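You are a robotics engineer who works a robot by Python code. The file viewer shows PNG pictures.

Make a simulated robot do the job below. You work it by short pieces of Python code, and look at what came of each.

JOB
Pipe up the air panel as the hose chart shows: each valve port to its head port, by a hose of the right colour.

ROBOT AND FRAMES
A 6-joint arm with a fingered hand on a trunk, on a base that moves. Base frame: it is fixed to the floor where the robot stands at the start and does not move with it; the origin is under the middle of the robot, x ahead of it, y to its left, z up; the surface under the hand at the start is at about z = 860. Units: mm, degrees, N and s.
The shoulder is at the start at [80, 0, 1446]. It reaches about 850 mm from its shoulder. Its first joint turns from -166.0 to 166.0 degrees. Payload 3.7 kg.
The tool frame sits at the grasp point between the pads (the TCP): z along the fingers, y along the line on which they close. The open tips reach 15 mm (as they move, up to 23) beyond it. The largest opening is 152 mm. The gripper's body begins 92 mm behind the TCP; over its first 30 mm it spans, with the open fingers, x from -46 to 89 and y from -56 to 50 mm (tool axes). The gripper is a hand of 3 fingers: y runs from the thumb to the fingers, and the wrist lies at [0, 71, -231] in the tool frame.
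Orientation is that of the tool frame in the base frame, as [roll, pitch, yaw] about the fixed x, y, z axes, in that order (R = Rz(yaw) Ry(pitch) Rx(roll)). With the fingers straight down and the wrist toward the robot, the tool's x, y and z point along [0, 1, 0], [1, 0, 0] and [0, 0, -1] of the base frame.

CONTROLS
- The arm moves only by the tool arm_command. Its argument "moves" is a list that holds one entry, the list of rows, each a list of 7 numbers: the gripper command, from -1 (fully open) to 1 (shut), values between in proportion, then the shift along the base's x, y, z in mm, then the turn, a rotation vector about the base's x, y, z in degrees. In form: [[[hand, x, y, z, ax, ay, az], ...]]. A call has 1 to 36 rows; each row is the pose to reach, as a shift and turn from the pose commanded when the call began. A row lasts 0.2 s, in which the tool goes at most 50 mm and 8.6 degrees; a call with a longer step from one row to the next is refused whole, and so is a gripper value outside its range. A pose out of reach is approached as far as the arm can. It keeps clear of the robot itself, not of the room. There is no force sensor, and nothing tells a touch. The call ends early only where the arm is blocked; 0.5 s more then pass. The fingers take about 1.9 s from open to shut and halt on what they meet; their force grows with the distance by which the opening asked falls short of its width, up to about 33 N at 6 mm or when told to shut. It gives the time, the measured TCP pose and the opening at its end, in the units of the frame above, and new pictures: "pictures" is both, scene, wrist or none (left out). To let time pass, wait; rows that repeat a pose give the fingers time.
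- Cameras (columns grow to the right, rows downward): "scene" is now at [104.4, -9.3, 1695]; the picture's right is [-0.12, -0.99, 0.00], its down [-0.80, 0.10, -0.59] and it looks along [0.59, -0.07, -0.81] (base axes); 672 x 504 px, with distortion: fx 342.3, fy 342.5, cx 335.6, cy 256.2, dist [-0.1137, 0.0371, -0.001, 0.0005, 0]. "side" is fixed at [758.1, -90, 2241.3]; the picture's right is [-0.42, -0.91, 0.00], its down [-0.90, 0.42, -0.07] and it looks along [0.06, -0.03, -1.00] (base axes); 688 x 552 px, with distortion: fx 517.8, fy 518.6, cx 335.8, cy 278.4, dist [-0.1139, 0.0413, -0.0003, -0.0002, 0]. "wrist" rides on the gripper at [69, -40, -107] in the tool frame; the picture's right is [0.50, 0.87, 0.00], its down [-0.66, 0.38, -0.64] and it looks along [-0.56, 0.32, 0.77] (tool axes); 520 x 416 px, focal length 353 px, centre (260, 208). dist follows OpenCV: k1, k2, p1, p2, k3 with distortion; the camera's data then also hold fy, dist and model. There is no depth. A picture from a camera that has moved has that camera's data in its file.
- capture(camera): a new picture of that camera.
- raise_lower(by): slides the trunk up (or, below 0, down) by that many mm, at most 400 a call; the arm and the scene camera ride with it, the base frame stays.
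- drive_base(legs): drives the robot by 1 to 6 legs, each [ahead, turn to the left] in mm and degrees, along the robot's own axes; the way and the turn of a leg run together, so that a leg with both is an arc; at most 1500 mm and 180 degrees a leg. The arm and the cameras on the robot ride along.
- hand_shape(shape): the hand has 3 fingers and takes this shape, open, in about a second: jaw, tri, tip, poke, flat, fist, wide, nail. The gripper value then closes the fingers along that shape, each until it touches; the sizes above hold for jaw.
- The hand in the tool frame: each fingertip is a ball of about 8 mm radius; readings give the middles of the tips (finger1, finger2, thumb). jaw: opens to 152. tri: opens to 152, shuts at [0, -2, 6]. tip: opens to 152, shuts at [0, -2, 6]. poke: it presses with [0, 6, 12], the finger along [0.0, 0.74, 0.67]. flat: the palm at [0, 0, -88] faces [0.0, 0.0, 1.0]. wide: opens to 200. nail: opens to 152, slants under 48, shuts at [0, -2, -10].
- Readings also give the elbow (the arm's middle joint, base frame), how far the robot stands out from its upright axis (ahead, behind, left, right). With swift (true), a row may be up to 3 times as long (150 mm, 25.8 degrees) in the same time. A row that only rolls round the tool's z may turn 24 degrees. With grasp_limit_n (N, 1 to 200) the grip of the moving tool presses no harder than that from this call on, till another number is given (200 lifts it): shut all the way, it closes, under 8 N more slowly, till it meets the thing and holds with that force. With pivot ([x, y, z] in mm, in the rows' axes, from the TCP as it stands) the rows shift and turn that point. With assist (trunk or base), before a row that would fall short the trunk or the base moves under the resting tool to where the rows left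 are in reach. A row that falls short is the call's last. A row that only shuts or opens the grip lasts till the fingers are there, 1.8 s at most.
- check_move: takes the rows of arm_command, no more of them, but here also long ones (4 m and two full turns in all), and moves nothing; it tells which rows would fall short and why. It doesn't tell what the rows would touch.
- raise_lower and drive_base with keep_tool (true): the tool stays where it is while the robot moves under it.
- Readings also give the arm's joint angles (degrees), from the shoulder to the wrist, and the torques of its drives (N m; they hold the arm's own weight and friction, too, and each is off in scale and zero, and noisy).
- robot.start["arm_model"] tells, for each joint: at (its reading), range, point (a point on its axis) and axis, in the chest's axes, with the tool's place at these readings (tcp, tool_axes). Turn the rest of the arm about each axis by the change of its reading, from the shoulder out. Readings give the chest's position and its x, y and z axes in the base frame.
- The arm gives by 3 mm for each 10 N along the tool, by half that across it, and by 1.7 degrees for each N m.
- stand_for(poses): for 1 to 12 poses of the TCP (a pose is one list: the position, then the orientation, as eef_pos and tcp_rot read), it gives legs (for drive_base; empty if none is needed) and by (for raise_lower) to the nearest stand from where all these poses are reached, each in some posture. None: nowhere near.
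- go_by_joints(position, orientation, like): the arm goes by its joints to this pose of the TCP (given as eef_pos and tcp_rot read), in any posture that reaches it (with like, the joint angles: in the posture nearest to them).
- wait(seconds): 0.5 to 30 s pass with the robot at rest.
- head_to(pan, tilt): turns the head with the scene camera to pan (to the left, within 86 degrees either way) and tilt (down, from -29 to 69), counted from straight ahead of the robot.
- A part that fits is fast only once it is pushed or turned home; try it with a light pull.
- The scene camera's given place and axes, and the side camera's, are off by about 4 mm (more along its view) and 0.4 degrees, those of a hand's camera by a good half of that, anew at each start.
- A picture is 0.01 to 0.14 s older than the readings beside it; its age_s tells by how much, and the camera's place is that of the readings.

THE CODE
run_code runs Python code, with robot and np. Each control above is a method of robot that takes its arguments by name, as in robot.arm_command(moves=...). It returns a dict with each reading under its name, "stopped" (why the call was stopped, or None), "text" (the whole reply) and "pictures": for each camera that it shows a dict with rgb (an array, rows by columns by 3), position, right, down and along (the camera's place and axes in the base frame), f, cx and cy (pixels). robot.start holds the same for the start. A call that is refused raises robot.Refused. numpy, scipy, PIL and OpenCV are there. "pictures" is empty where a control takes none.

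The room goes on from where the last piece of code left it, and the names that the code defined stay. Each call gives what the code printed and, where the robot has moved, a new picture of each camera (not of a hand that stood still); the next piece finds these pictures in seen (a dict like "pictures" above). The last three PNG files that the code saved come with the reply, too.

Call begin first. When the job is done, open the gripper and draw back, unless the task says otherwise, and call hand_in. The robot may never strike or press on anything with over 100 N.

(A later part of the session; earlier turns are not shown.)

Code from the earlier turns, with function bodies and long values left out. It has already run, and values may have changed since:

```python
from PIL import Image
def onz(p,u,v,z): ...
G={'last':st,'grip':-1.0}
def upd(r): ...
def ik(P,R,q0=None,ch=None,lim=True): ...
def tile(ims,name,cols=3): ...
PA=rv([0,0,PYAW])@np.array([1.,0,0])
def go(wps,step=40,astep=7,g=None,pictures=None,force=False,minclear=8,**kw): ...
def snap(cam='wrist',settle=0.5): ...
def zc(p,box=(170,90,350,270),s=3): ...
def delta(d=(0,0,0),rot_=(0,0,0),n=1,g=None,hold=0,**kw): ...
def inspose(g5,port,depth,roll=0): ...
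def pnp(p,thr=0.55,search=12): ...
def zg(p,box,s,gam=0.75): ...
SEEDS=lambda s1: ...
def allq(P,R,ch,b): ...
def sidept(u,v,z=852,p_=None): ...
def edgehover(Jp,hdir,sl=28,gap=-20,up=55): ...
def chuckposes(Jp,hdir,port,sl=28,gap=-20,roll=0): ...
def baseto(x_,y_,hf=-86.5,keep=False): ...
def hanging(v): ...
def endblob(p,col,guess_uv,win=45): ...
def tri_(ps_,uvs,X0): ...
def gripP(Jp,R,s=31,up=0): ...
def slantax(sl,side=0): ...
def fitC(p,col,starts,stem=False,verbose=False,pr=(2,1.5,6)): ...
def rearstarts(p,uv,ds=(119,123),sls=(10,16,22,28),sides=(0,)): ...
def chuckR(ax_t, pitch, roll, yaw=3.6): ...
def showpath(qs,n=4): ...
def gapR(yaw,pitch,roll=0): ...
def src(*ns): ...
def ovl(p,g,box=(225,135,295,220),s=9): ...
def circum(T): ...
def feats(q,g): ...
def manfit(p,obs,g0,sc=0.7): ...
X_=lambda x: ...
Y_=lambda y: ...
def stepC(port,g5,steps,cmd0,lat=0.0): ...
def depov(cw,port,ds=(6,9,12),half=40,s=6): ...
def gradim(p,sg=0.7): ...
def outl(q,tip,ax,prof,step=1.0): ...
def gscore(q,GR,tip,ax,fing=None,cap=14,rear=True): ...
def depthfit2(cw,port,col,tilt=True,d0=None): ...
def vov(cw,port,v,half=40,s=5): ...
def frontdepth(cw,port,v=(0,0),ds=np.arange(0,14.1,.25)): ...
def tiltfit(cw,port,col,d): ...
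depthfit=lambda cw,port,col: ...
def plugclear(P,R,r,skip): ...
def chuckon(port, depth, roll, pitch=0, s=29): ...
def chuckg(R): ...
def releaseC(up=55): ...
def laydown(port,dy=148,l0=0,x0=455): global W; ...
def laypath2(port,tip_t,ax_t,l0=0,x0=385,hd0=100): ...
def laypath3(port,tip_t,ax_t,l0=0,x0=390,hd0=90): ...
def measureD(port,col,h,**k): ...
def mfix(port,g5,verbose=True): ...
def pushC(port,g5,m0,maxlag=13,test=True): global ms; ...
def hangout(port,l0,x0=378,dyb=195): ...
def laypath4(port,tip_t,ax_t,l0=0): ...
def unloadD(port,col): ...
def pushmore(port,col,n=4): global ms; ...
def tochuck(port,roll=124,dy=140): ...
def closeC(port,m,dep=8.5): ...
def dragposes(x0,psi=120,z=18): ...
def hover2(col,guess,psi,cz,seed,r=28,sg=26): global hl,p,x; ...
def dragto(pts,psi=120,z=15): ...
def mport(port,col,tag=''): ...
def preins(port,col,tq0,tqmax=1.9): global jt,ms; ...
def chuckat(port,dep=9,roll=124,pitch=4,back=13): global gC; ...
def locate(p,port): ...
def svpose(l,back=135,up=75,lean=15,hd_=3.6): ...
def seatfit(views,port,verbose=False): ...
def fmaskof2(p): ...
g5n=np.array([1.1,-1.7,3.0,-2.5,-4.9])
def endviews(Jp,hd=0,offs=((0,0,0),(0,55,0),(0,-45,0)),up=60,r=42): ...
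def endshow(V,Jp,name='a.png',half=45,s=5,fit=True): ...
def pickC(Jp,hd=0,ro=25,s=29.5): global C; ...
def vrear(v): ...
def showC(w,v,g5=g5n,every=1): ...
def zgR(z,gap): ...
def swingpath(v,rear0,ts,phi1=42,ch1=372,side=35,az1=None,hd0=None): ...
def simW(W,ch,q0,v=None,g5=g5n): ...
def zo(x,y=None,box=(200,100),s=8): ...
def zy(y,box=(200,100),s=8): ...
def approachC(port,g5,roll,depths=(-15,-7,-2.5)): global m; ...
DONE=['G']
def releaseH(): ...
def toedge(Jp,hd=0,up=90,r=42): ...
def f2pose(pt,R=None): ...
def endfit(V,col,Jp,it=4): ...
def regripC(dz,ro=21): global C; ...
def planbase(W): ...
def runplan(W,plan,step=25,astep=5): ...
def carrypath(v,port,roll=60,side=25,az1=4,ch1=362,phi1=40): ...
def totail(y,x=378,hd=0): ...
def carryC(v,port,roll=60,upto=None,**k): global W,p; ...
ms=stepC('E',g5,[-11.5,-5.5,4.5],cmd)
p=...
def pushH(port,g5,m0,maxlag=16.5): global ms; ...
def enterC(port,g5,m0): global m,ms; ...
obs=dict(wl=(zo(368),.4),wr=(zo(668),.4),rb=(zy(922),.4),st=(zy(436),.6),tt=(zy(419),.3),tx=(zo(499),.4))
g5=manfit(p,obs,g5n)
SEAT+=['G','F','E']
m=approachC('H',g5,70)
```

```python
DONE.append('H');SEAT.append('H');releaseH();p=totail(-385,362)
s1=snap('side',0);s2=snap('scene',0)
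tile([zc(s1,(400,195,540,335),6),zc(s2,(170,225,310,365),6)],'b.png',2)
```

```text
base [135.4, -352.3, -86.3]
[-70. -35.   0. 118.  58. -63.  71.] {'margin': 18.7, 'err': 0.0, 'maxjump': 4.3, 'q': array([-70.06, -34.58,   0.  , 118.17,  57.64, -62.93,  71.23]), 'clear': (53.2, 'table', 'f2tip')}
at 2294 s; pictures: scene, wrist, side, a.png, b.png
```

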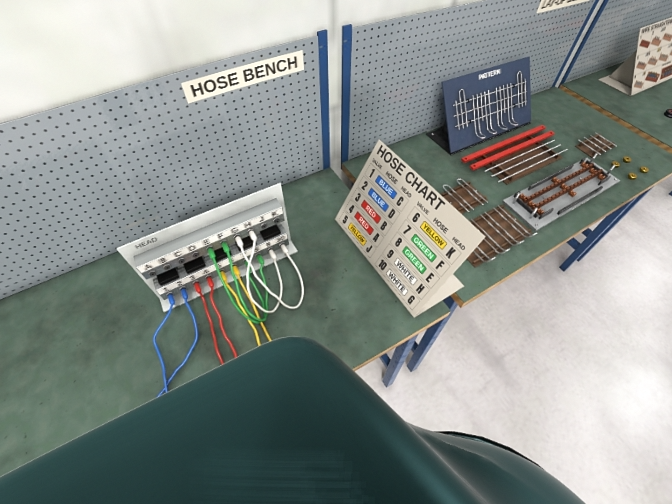

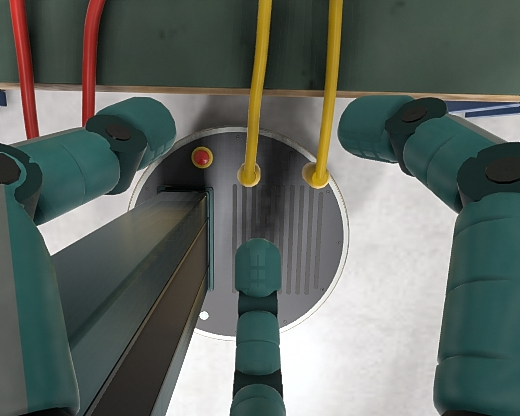

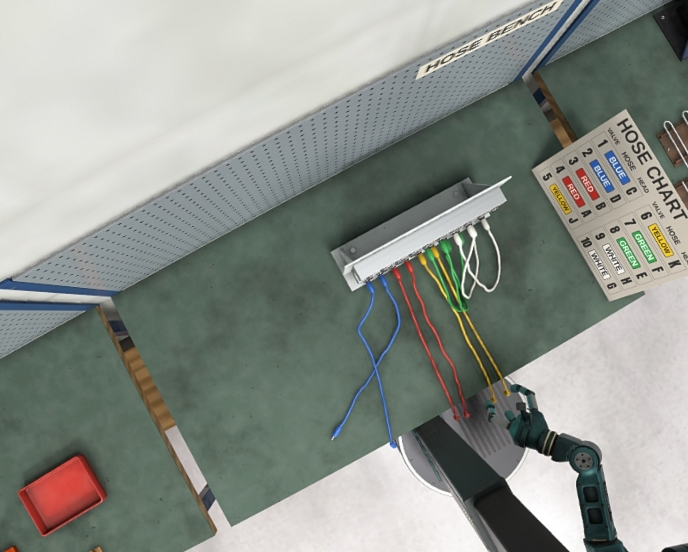

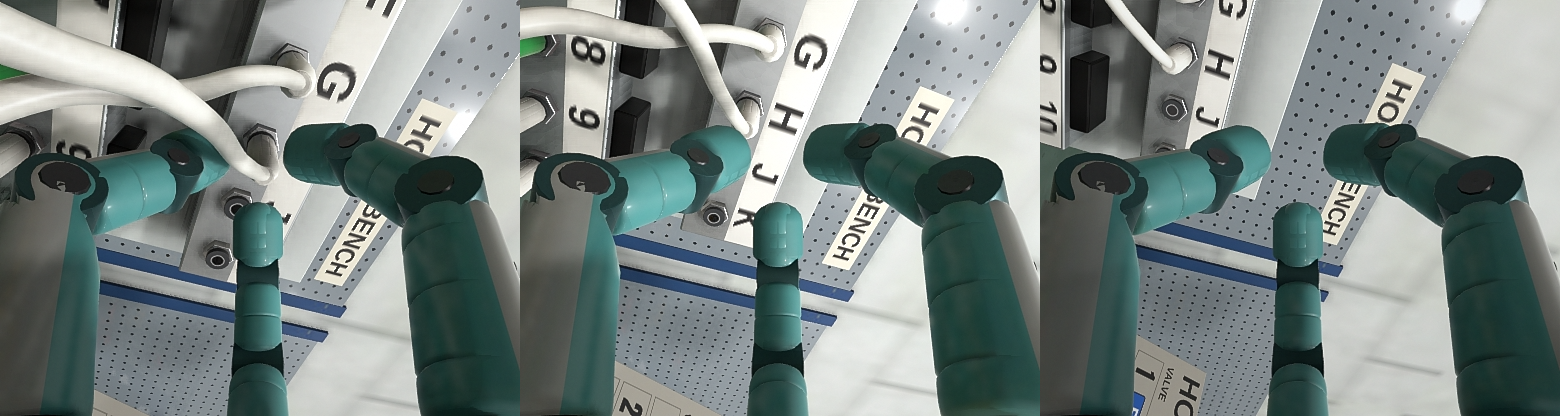

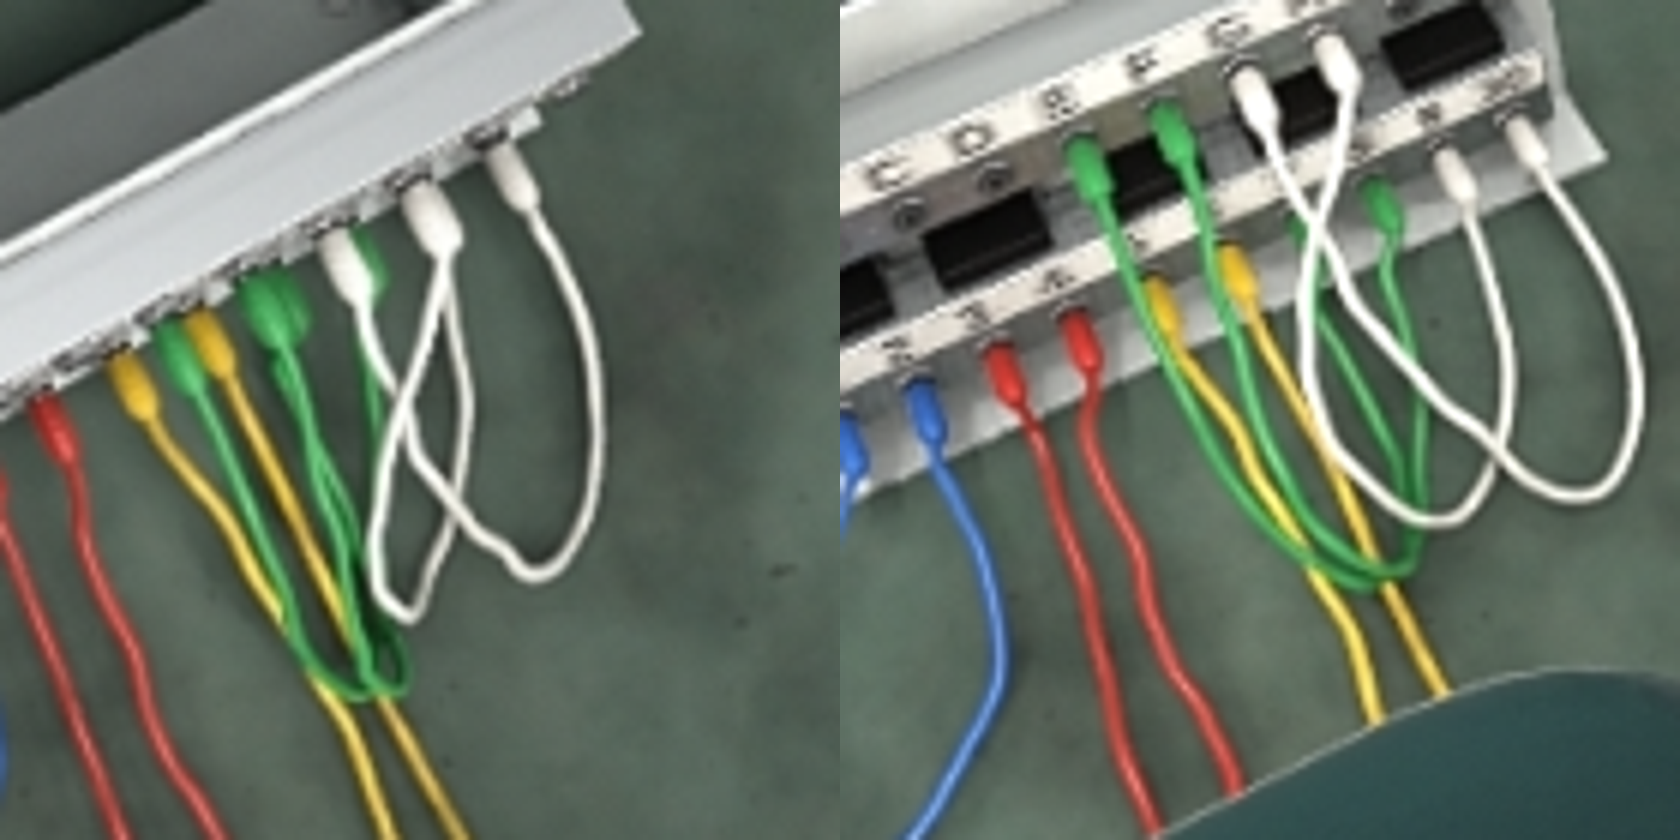

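```python
Jp=onz(p,248,177,852);print(Jp)
V=endviews(Jp,hd=0,offs=((0,-25,0),(0,45,0),(0,0,0)));Jp=endfit(V,'yellow',Jp);Image.open('a.png').save('b.png')
pickC(Jp,hd=-2,ro=22,s=27)
```

```text
[ 355.44 -381.58  852.  ]
-> [ 357.7 -381.   845.8] [ 0.1 -0.7 -0.1  0.6  0.   0.1]
-> [ 357.5 -381.   845.2] [ 0.  -0.8 -0.1  0.6  0.1  0.1]
-> [ 357.5 -381.   845.1] [ 0.  -0.8 -0.1  0.6  0.1  0.1]
-> [ 357.5 -381.   845.1] [ 0.  -0.8 -0.1  0.6  0.1  0.1]
5 [[10.9, 5.4, 5.5], [-9.7, 5.8, 6.0], [0.1, -15.9, 6.3]] 11.4
10 [[10.9, 5.4, 5.5], [-9.7, 5.8, 6.0], [-0.1, -13.6, 4.5]] 11.3
18 [[10.0, 6.0, 6.0], [-9.8, 6.3, 5.0], [0.0, -13.0, 5.0]] 12.3
at 2305 s; pictures: scene, wrist, side, b.png, a.png
```

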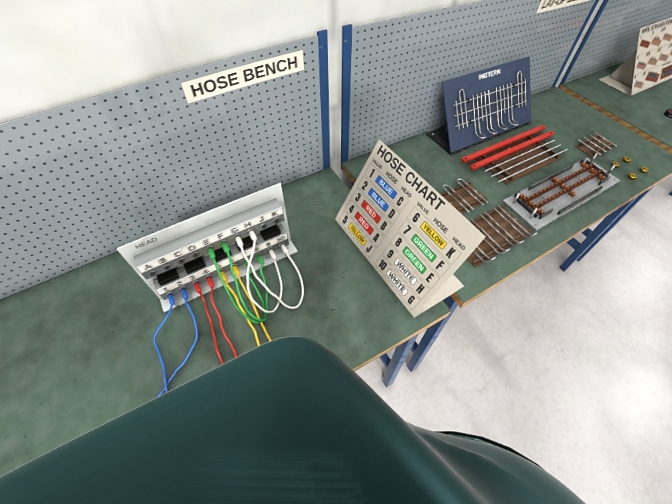

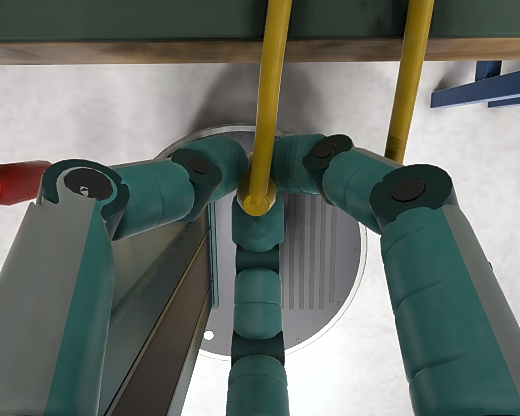

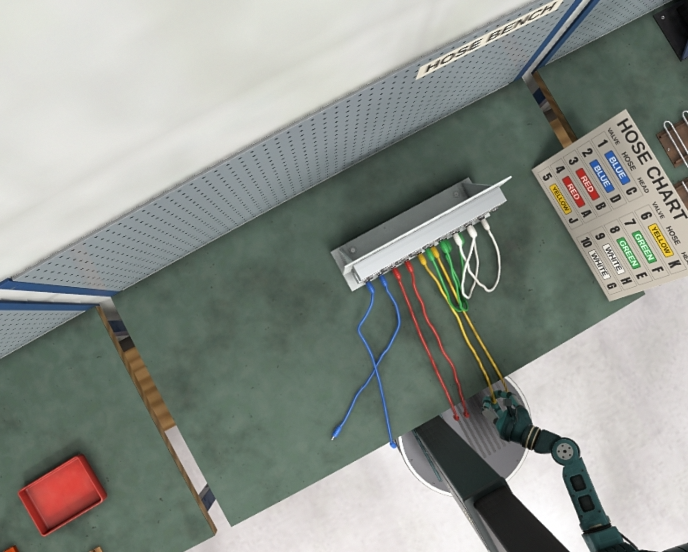

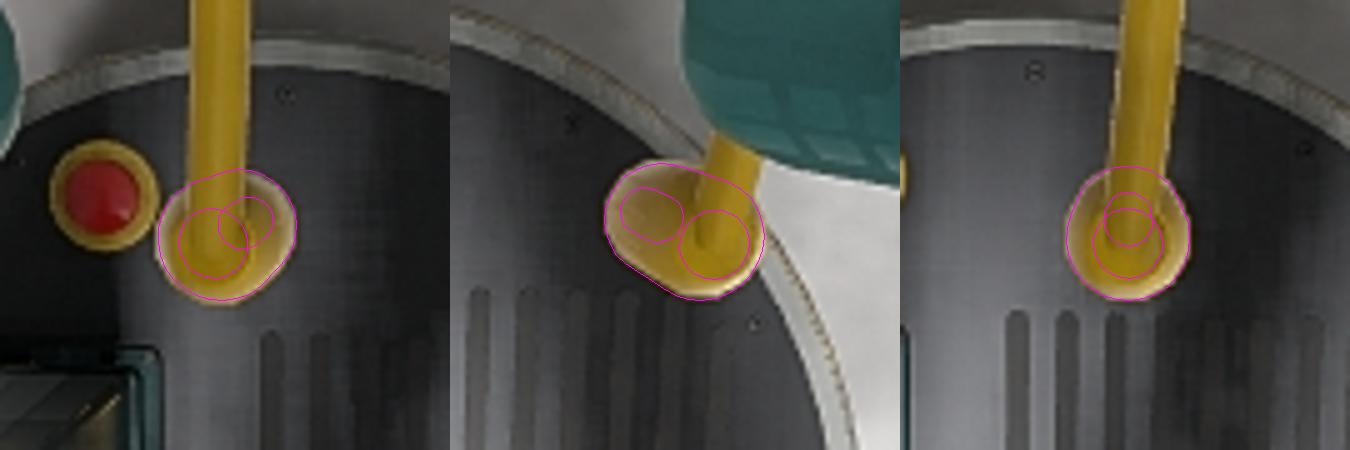

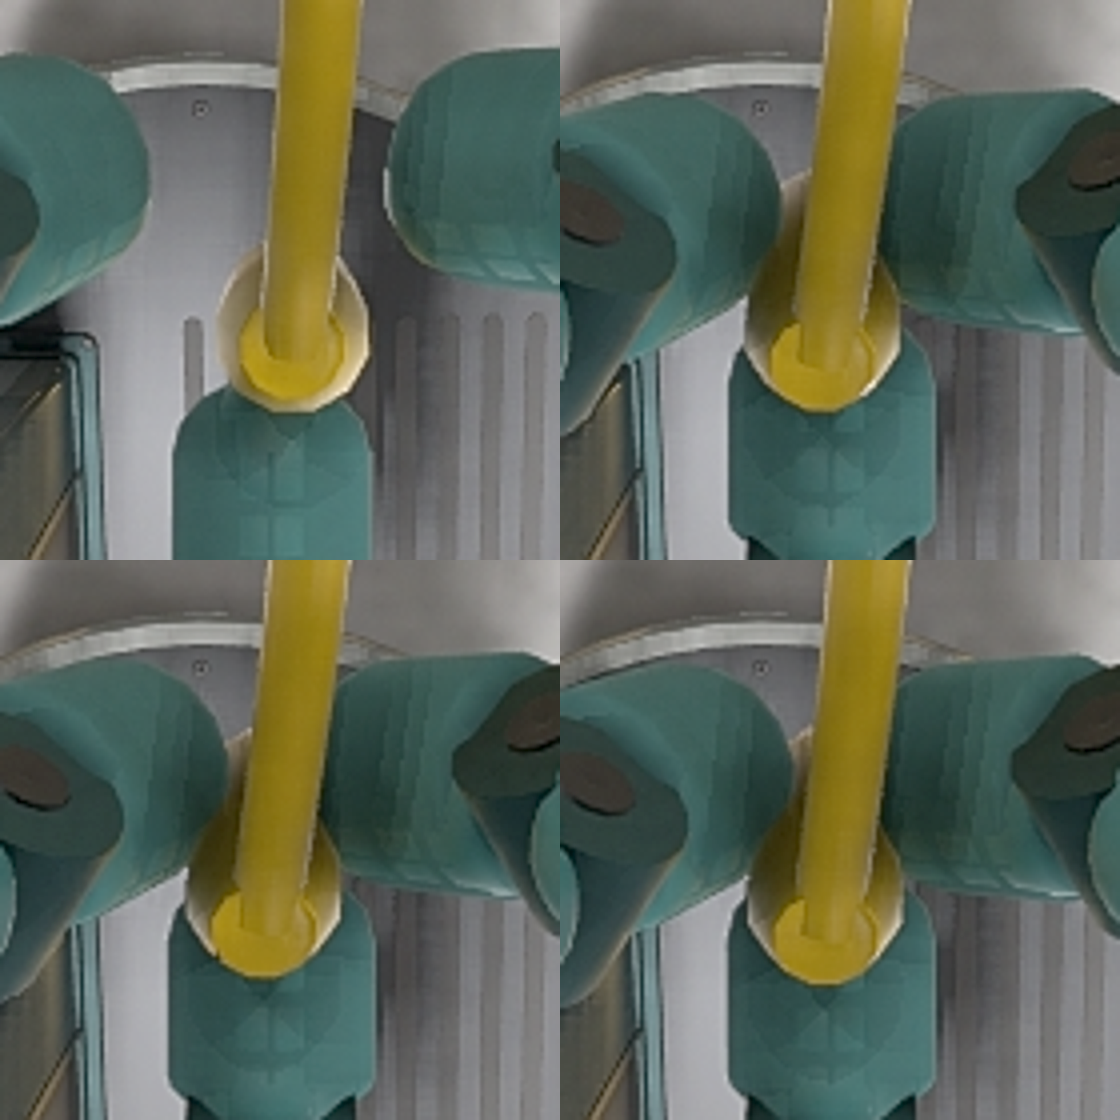

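```python
W=carrypath('5','J',60,az1=-6,ch1=375,phi1=43)[:13];Re=W[-1][1]
R40=inspose(g5n,'J',0,40)[1];R60=inspose(g5n,'J',0,60)[1]
W+=[(np.array([600,-315,1200.]),Re),(np.array([680,-350,1190.]),Re),(np.array([705,-430,1160.]),R40),(np.array([712,-500,1100.]),R60),inspose(g5n,'J',-60,60)]
plan=planbase(W+[inspose(g5n,'J',20,60)]);print(plan)
def runto(W,plan,i0,i1,step=22):
    # run waypoints i0..i1-1 of a plan
    s0=[s for s,i,j in plan if i<i0-1 or i==0][-1] if i0>0 else 0
    for s,i,j in plan:
        a,b=max(i,i0),min(j,i1)
        if b<=a or (b==i+1 and i>0): continue
        if abs(s-s0)>1:
            r=upd(robot.drive_base(legs=[[float(s-s0),0]],keep_tool=True));assert not r['stopped'],r['stopped']
        s0=s;go(W[a:b],step=step,astep=5,minclear=5)
runto(W,plan,0,15);print(G['last']['robot x, y, heading'],G['last']['joint angles'])
```

```text
[(0, 0, 5), (np.int64(-110), 4, 19)]
[128.5, -248.4, -86.0] [-90.8, 5.3, 0.0, 111.1, -45.7, -55.9, -28.7]
at 2321 s; pictures: scene, wrist, side
```

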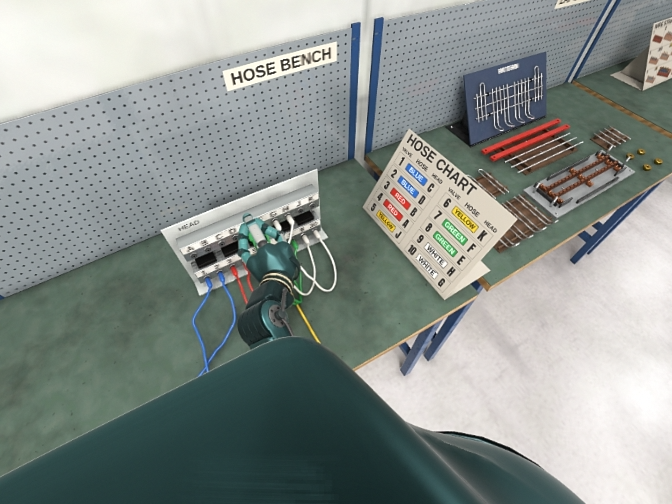

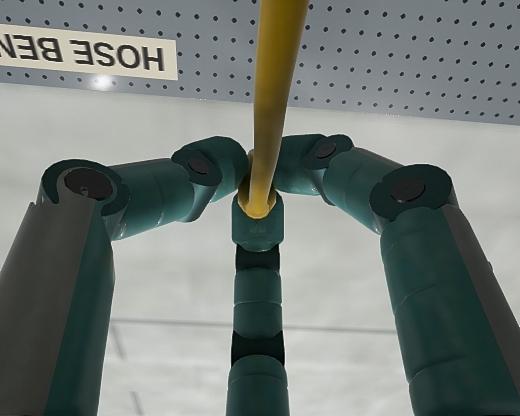

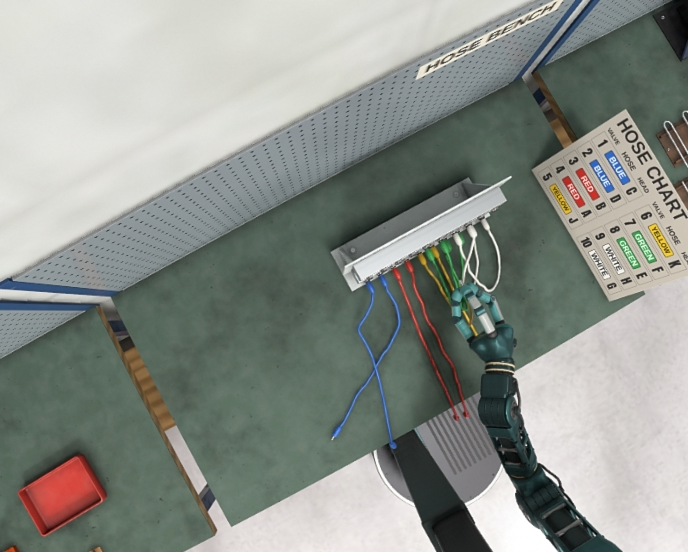

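```python
go(W[15:17],step=20,astep=5);a1=snap();s1=snap('side',0);s2=snap('scene',0)
tile([a1['rgb'],zc(s1,(400,195,530,299),4),zc(s2,(210,195,340,299),4)],'b.png',3)
go(W[17:],step=15,astep=5);p=snap()
Image.fromarray(zg(p,(200,100,320,230),8)).save('a.png');r_=pnp(p);print(p['tips'],r_[1:],G['last']['joint angles'],G['last']['joint torques'])
```

```text
[[ 10.    6.    6. ]
 [ -8.6   4.4   6.2]
 [  0.  -13.    5. ]] (['J'], array([-0.28,  0.45,  0.78,  0.  , -0.  ,  0.01]), 0.00021385579523136166) [-55.6, 22.6, 0.0, 63.2, 36.1, -52.0, -52.8] [-0.97, 10.57, 0.65, 3.81, 0.59, 0.79, 0.24]
at 2328 s; pictures: scene, wrist, side, b.png, a.png
```

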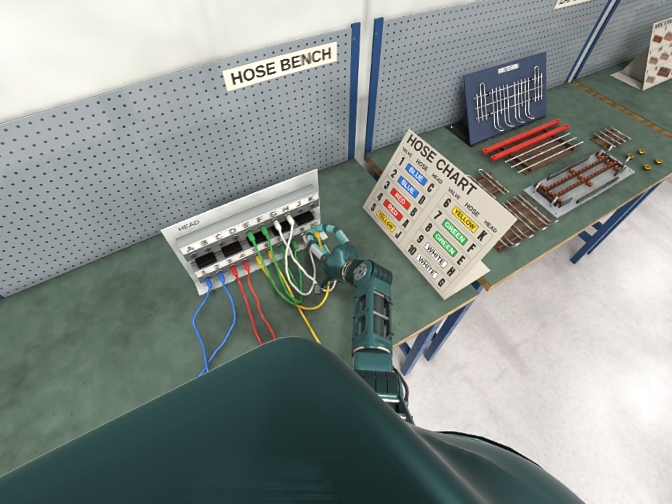

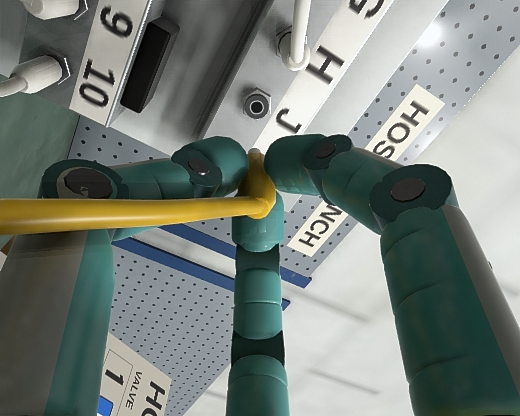

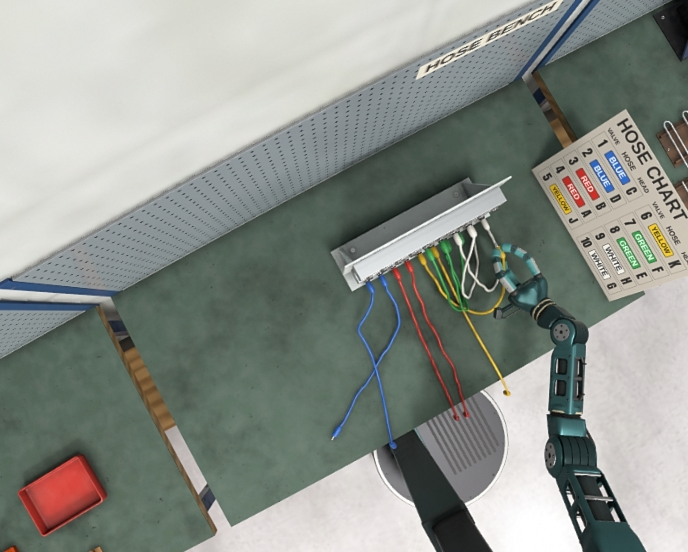

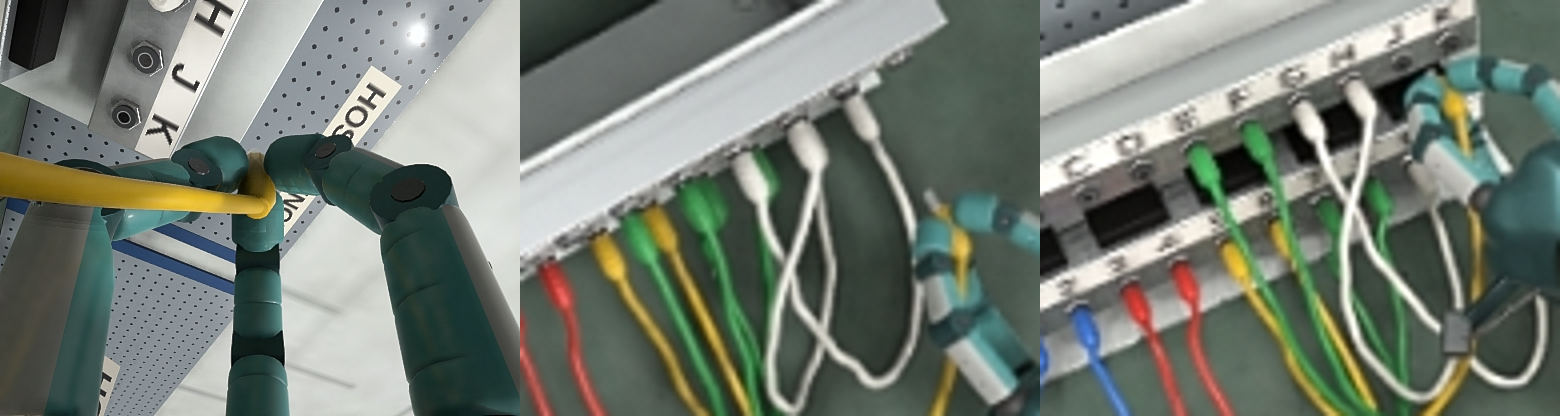

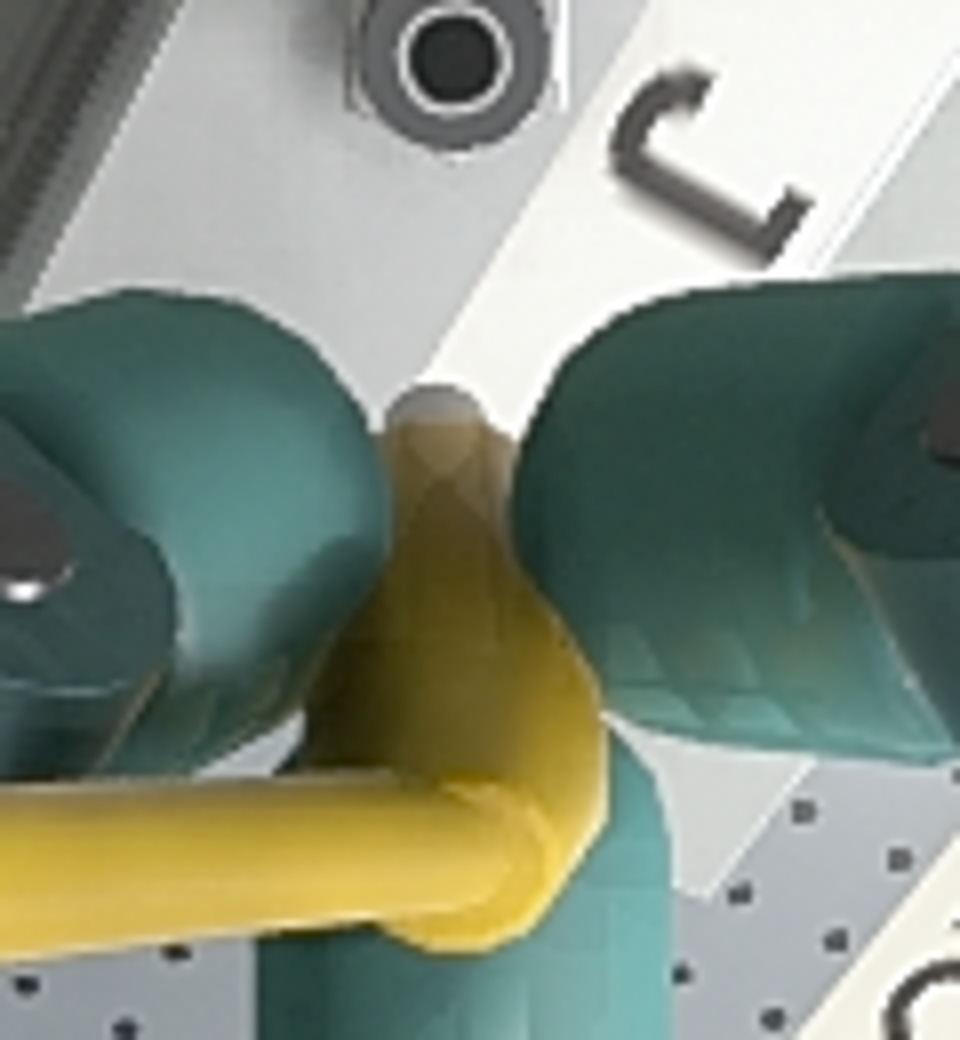

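```python
obs=dict(wl=(zo(302),.5),wr=(zo(609),.4),rb=(zy(954),.4),rr=(zo(558),.7),st=(zy(417),.5),tt=(zy(382),.3),tx=(zo(436),.4))
g5=manfit(p,obs,g5n);print(g5)
Image.fromarray(ovl(p,g5,(220,135,300,225),8)).save('c.png')
G['off']=np.array([-0.5,0.5,0.9]);m=approachC('J',g5,65)
```

```text
cc [ 1.28 -1.55  5.68] res [-0.3 -0.2 -0.1  0.9  0.2 -0.1  0.2  0.7  0.9  0. ] tip (array([-0.52, -2.27, 29.24]), array([-0.06, -0.  ,  1.  ])) sd [0.41 0.26 0.8 ] [0.4 0.4]
[ 1.18 -2.15 -0.71  0.23 -3.26]
d,l,u [-28.1   0.7   0.6] ang [-0.1  0.3] ['J'] off [-0.8  0.3  2.   0.  -0.  -0. ] tq [-1.4, 12.6, 0.63, 3.07]
d,l,u [-14.1   0.2  -0.4] ang [-0.2  0.3] ['J'] off [-0.8  0.   1.6  0.  -0.  -0. ] tq [-0.55, 12.25, 1.07, 3.83]
d,l,u [-7.4 -0.5 -0.2] ang [-0.1  0.3] ['J'] off [-0.3  0.8  0.5 -0.   0.   0. ] tq [-1.07, 14.11, 1.2, 3.51]
d,l,u [-1.5  0.3  0.2] ang [-0.2  0.2] ['lab0.84'] off [-0.5  0.9  0.6  0.   0.   0. ] tq [-0.97, 13.63, 1.29, 2.9]
at 2334 s; pictures: scene, wrist, side, c.png, a.png
```

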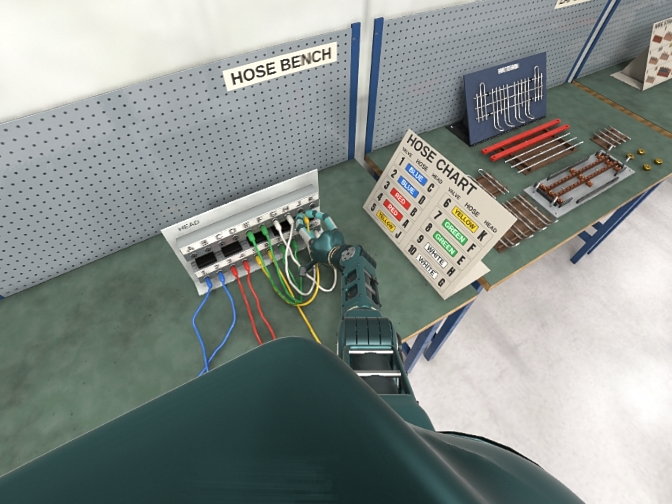

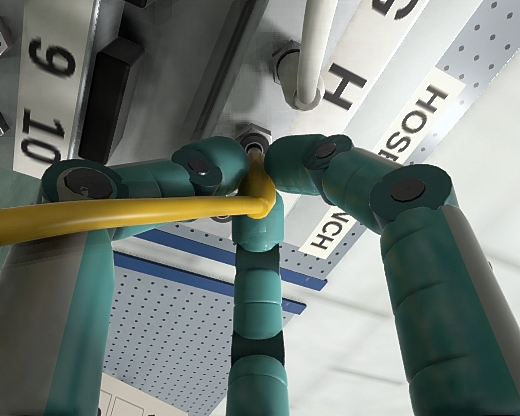

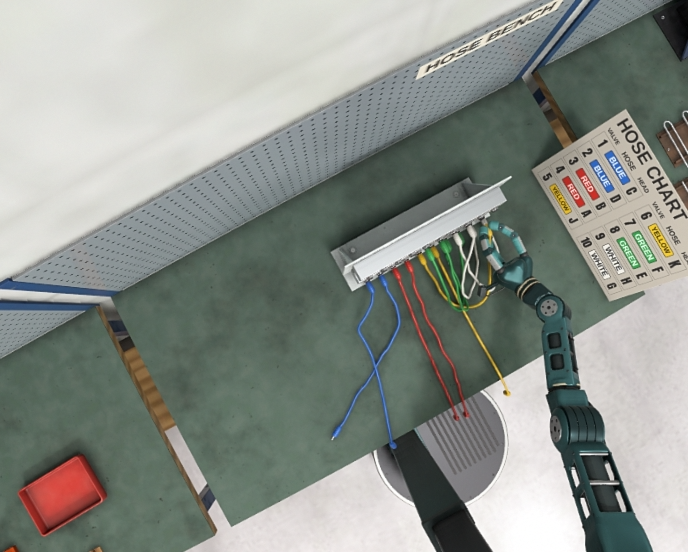

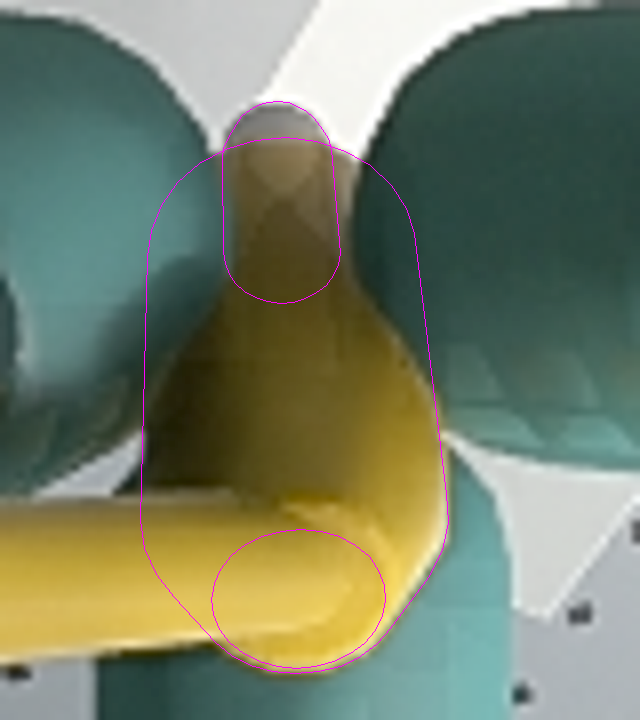

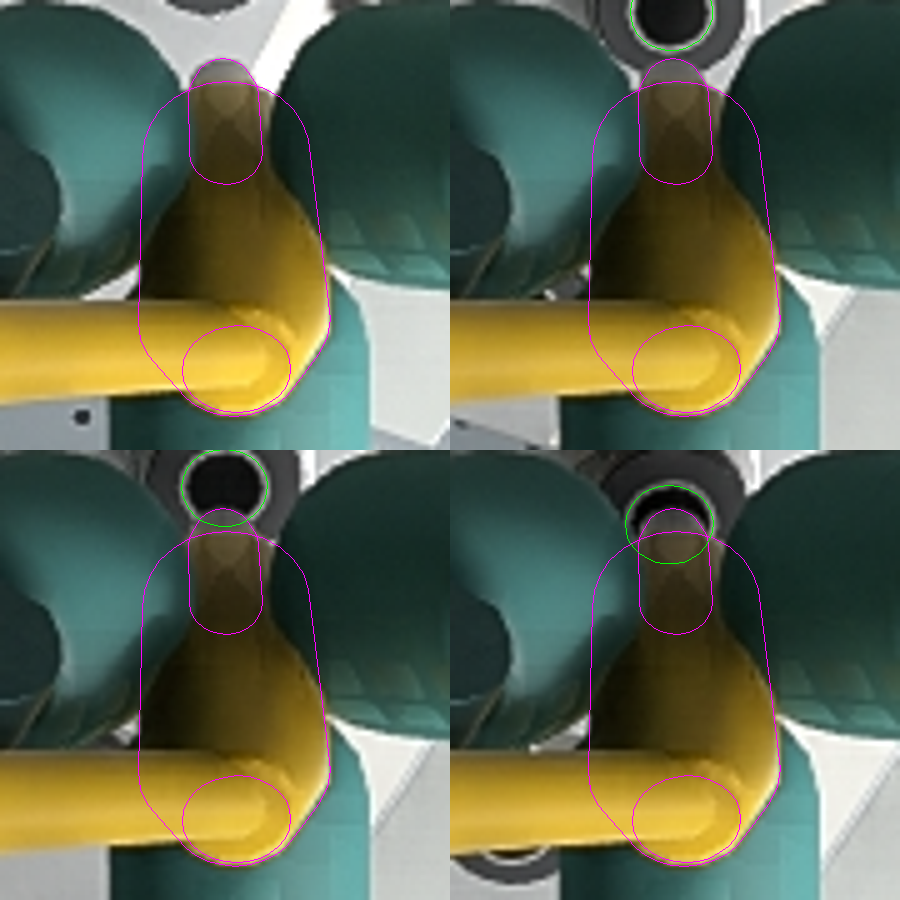

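```python
def pushH(port,g5,m0,maxlag=16.5):
    global ms
    ms=[m0];cmd=m0.get('cmd',m0['e'][0]);ok_=False;t0=G['last']['joint torques'][1]
    while cmd-ms[-1]['e'][0]<maxlag and cmd<32:
        mm=stepC(port,g5,[2.5 if cmd<20 else 1.8],cmd)[0];cmd=mm['cmd'];ms.append(mm);f_=frontdepth(mm['cw'],port)
        if cmd>15 and f_[0]>11.7 and mm['e'][0]>12 and mm['e'][0]-ms[-2]['e'][0]>2.0: ok_=True;break
        if np.abs(mm['e'][1:]).max()>3 or G['last']['joint torques'][1]>t0+10.5: break
    n1=len(ms)
    if ok_:
        lag=cmd-ms[-1]['e'][0];ms+=stepC(port,g5,[1.0,-1.5-lag,-5.5,4.5],cmd)
    sel=[ms[0],ms[max(0,n1-2)],ms[n1-1]]+ms[n1+1:] if ok_ else ms[-6:]
    fd=[frontdepth(k['cw'],port)[0] for k in ms];print('front',fd)
    tile([zg(k['p'],(212,115,302,215),4) for k in sel],'c.png',3);return ok_ and fd[-2]>11.6
if enterC('J',g5,m): ok=pushH('J',g5,m);print(ok)
```

```text
cmd 0.9 d,l,u [0.9 0.1 0.2] ang [-0.1  0.2] 1 tq [-1.29, 13.8, 1.34, 3.09, 0.59, 0.65, 0.26] tips [6.  6.2 5. ]
cmd 3.2 d,l,u [ 2.5 -0.1  0.4] ang [-0.2  0.2] 1 tq [-1.31, 14.76, 0.79, 3.66, 0.69, 0.61, 0.16] tips [6.  6.2 5. ]
cmd 5.7 d,l,u [ 4.2 -0.2  1. ] ang [-0.2  0.2] 1 tq [-2.1, 15.94, 0.6, 3.59, 0.98, 0.76, 0.18] tips [6.  6.2 5. ]
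cmd 8.2 d,l,u [ 4.7 -0.4  0.4] ang [-0.2  0.2] 1 tq [-1.04, 16.14, 0.58, 4.35, 0.84, 0.78, 0.27] tips [6.  6.2 5. ]
cmd 10.7 d,l,u [ 7.7 -0.5  0.7] ang [-0.1  0.3] 1 tq [-1.56, 16.31, 0.98, 4.09, 0.87, 0.8, 0.27] tips [6.4 6.2 5. ]
cmd 13.2 d,l,u [ 8.7 -0.7  0.4] ang [-0.1  0.3] 1 tq [-1.99, 18.51, 1.06, 4.07, 0.92, 0.77, 0.3] tips [4.9 6.2 5. ]
cmd 15.7 d,l,u [ 8.9 -0.8  0.4] ang [-0.1  0.3] 1 tq [-2.03, 17.99, 0.85, 4.91, 0.95, 0.83, 0.33] tips [4.9 6.2 5. ]
SHORT ['out of reach, approached as far as the arm can: row 1 (row 1: the arm is stretched; short by 4.0 mm and 0.0 degrees)']
cmd 18.2 d,l,u [ 8.9 -0.8  0.4] ang [-0.1  0.3] 1 tq [-1.61, 17.98, 1.31, 4.28, 0.96, 0.79, 0.36] tips [4.9 6.2 5. ]
cmd 20.7 d,l,u [10.  -1.1  0.2] ang [-0.4 -0.3] 1 tq [-2.33, 18.11, 1.04, 4.88, 0.93, 1.12, 0.41] tips [4.9 6.2 4.8]
cmd 22.5 d,l,u [10.1 -1.5  0.1] ang [-0.4 -0.4] 1 tq [-1.94, 18.43, 0.99, 4.21, 1.05, 1.22, 0.51] tips [4.9 6.2 4.8]
SHORT ['out of reach, approached as far as the arm can: row 1 (row 1: the arm is stretched; short by 4.0 mm and 1.0 degrees)']
cmd 24.3 d,l,u [10.1 -1.5  0.1] ang [-0.4 -0.4] 1 tq [-1.59, 18.76, 1.1, 5.32, 1.05, 1.17, 0.43] tips [4.9 6.2 4.8]
cmd 26.1 d,l,u [10.  -1.5 -0.2] ang [-0.9 -0.4] 1 tq [-1.6, 19.35, 1.73, 5.11, 0.98, 1.37, 0.54] tips [4.9 6.2 4.8]
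cmd 27.9 d,l,u [10.2 -1.3  0. ] ang [-1.  -0.4] 1 tq [-3.01, 19.65, 1.59, 5.73, 1.09, 1.16, 0.41] tips [4.9 6.2 4.8]
front [8.0, 8.25, 8.0, 7.5, 8.0, 8.0, 8.0, 8.5, 8.25, 8.25, 8.25, 9.0]
False
at 2346 s; pictures: scene, wrist, side, b.png, c.png
```

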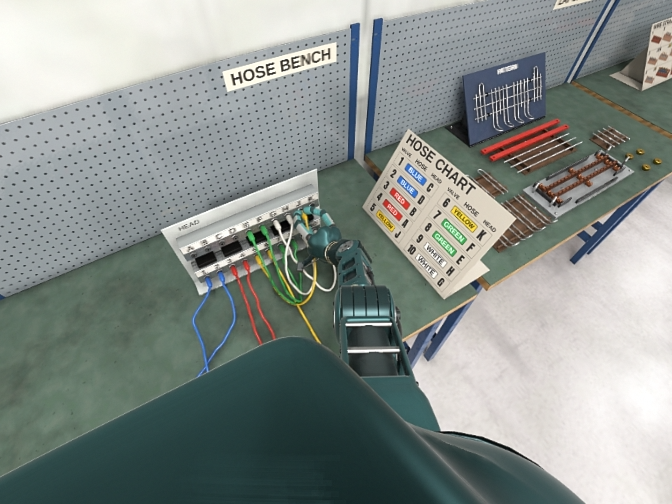

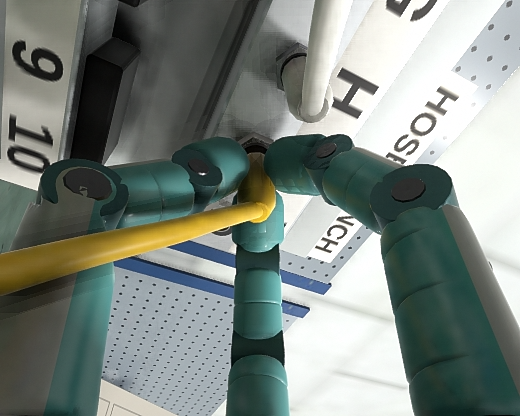

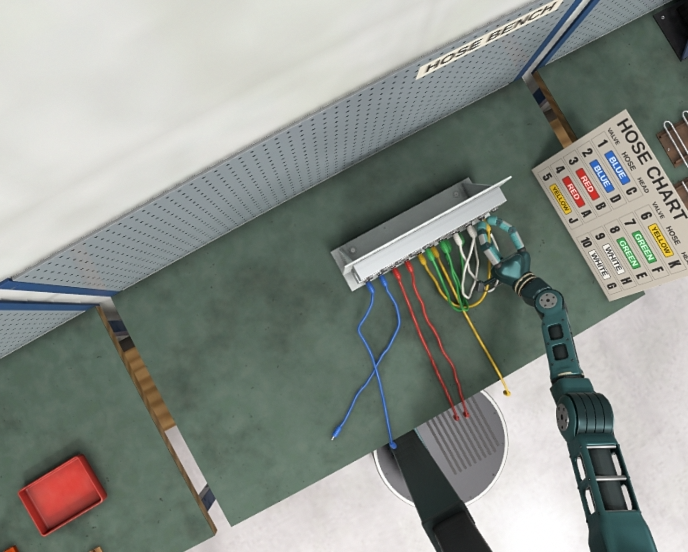

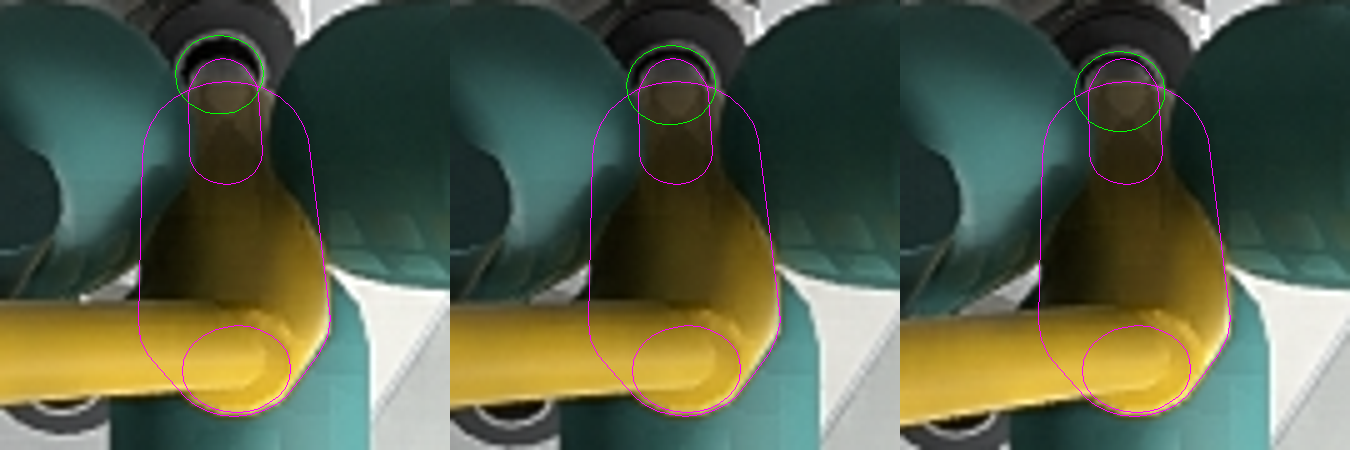

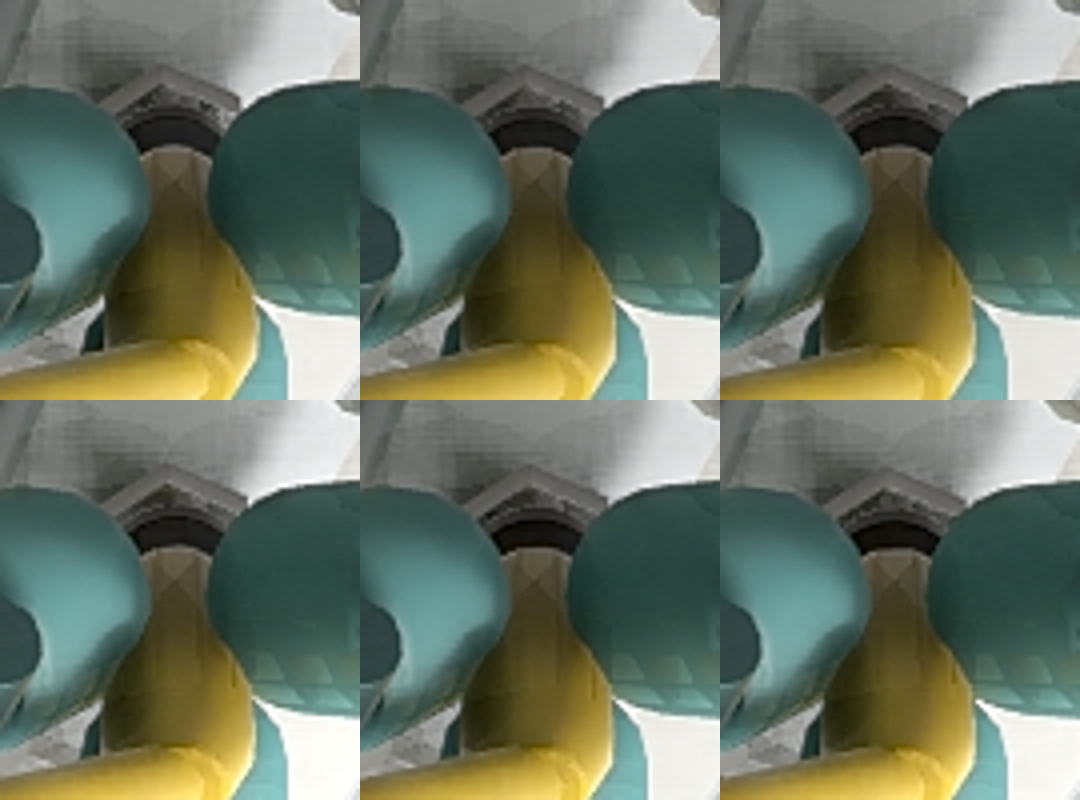

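```python
print(G['last']['joint angles'])
ms=stepC('J',g5,[-5,-5,-5,-5,-8],0)
m=ms[-1]
if m['e'][0]>-12: delta(-PA*(m['e'][0]+18),n=4);m=mfix('J',g5)
print(G['last']['joint angles']);Image.fromarray(m['im']).save('a.png')
```

```text
[-60.7, 45.5, 0.0, 16.3, 58.7, -31.3, -73.0]
cmd -5.0 d,l,u [10.1 -1.4 -0.1] ang [-1.  -0.3] 1 tq [-1.78, 16.99, 1.0, 4.29, 0.87, 0.94, 0.34] tips [4.9 6.2 4.8]
cmd -10.0 d,l,u [ 9.4 -1.2  0.3] ang [-1.  -0.4] 1 tq [-0.58, 14.4, 1.03, 3.27, 0.58, 0.79, 0.22] tips [4.9 5.8 4.9]
cmd -15.0 d,l,u [ 3.8 -1.4  0.6] ang [-0.9 -0.6] 1 tq [-0.36, 14.64, 0.89, 3.41, 0.66, 0.97, 0.26] tips [4.9 7.3 4.9]
cmd -20.0 d,l,u [-1.2 -1.7  1. ] ang [-0.9 -0.5] 1 tq [-0.67, 13.61, 0.91, 3.91, 0.67, 0.76, 0.22] tips [4.9 7.3 4.9]
cmd -28.0 d,l,u [-9.2 -1.7  0.5] ang [-0.9 -0.5] 2 tq [-0.79, 13.86, 1.68, 3.55, 0.74, 0.75, 0.18] tips [4.9 7.3 4.9]
d,l,u [-17.2  -2.2   0.9] ang [-0.9 -0.4] ['J'] off [-1.   0.2  1.6 -0.  -0.  -0. ] tq [-0.42, 13.57, 1.24, 3.49]
[-58.8, 31.4, 0.0, 45.3, 43.8, -42.0, -55.5]
at 2354 s; pictures: scene, wrist, side, a.png
```

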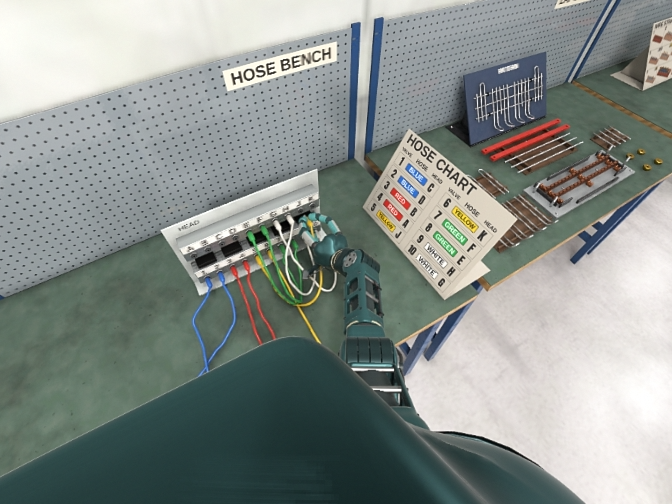

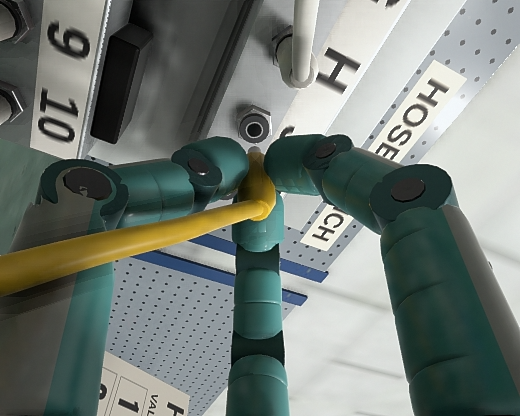

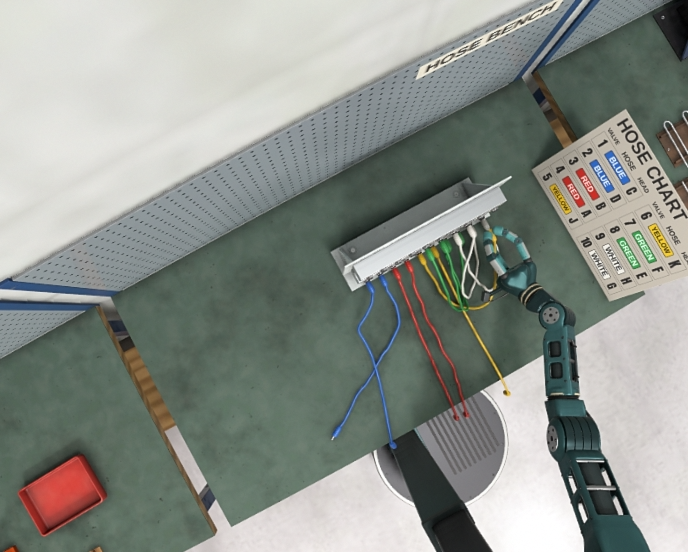

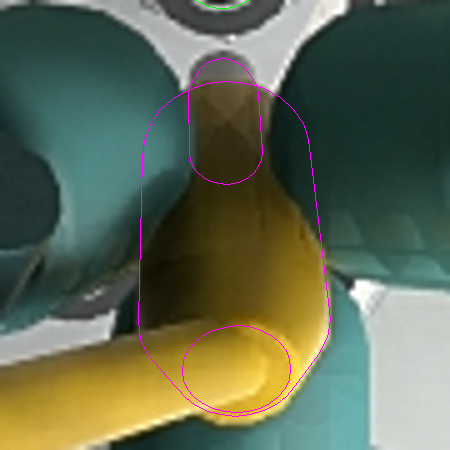

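```python
delta(-PA*40,n=4)
r=upd(robot.drive_base(legs=[[140,0]],keep_tool=True));print(r['stopped'],G['last']['robot x, y, heading'],G['last']['joint angles'])
P,R=inspose(g5,'J',-58,65);go([(P-G['off'],R)],step=10);print(ik(*inspose(g5,'J',30,65)))
p=snap();Image.fromarray(zg(p,(200,100,320,230),8)).save('a.png');r_=pnp(p);print(p['tips'],r_[1:])
```

```text
None [135.5, -384.6, -86.2] [-74.7, 11.0, 0.0, 77.9, 23.9, -43.3, -25.9]
(array([-77.53,  29.46,   0.  ,  48.21,  29.42, -32.15, -31.83]), np.float64(0.00202566268209544))
[[ 10.    5.1   4.9]
 [ -9.6   4.3   7.3]
 [ -0.3 -12.6   4.9]] (['J'], array([-0.75,  0.61,  0.95, -0.  ,  0.01, -0.01]), 0.0003241899301527378)
at 2360 s; pictures: scene, wrist, side, a.png
```

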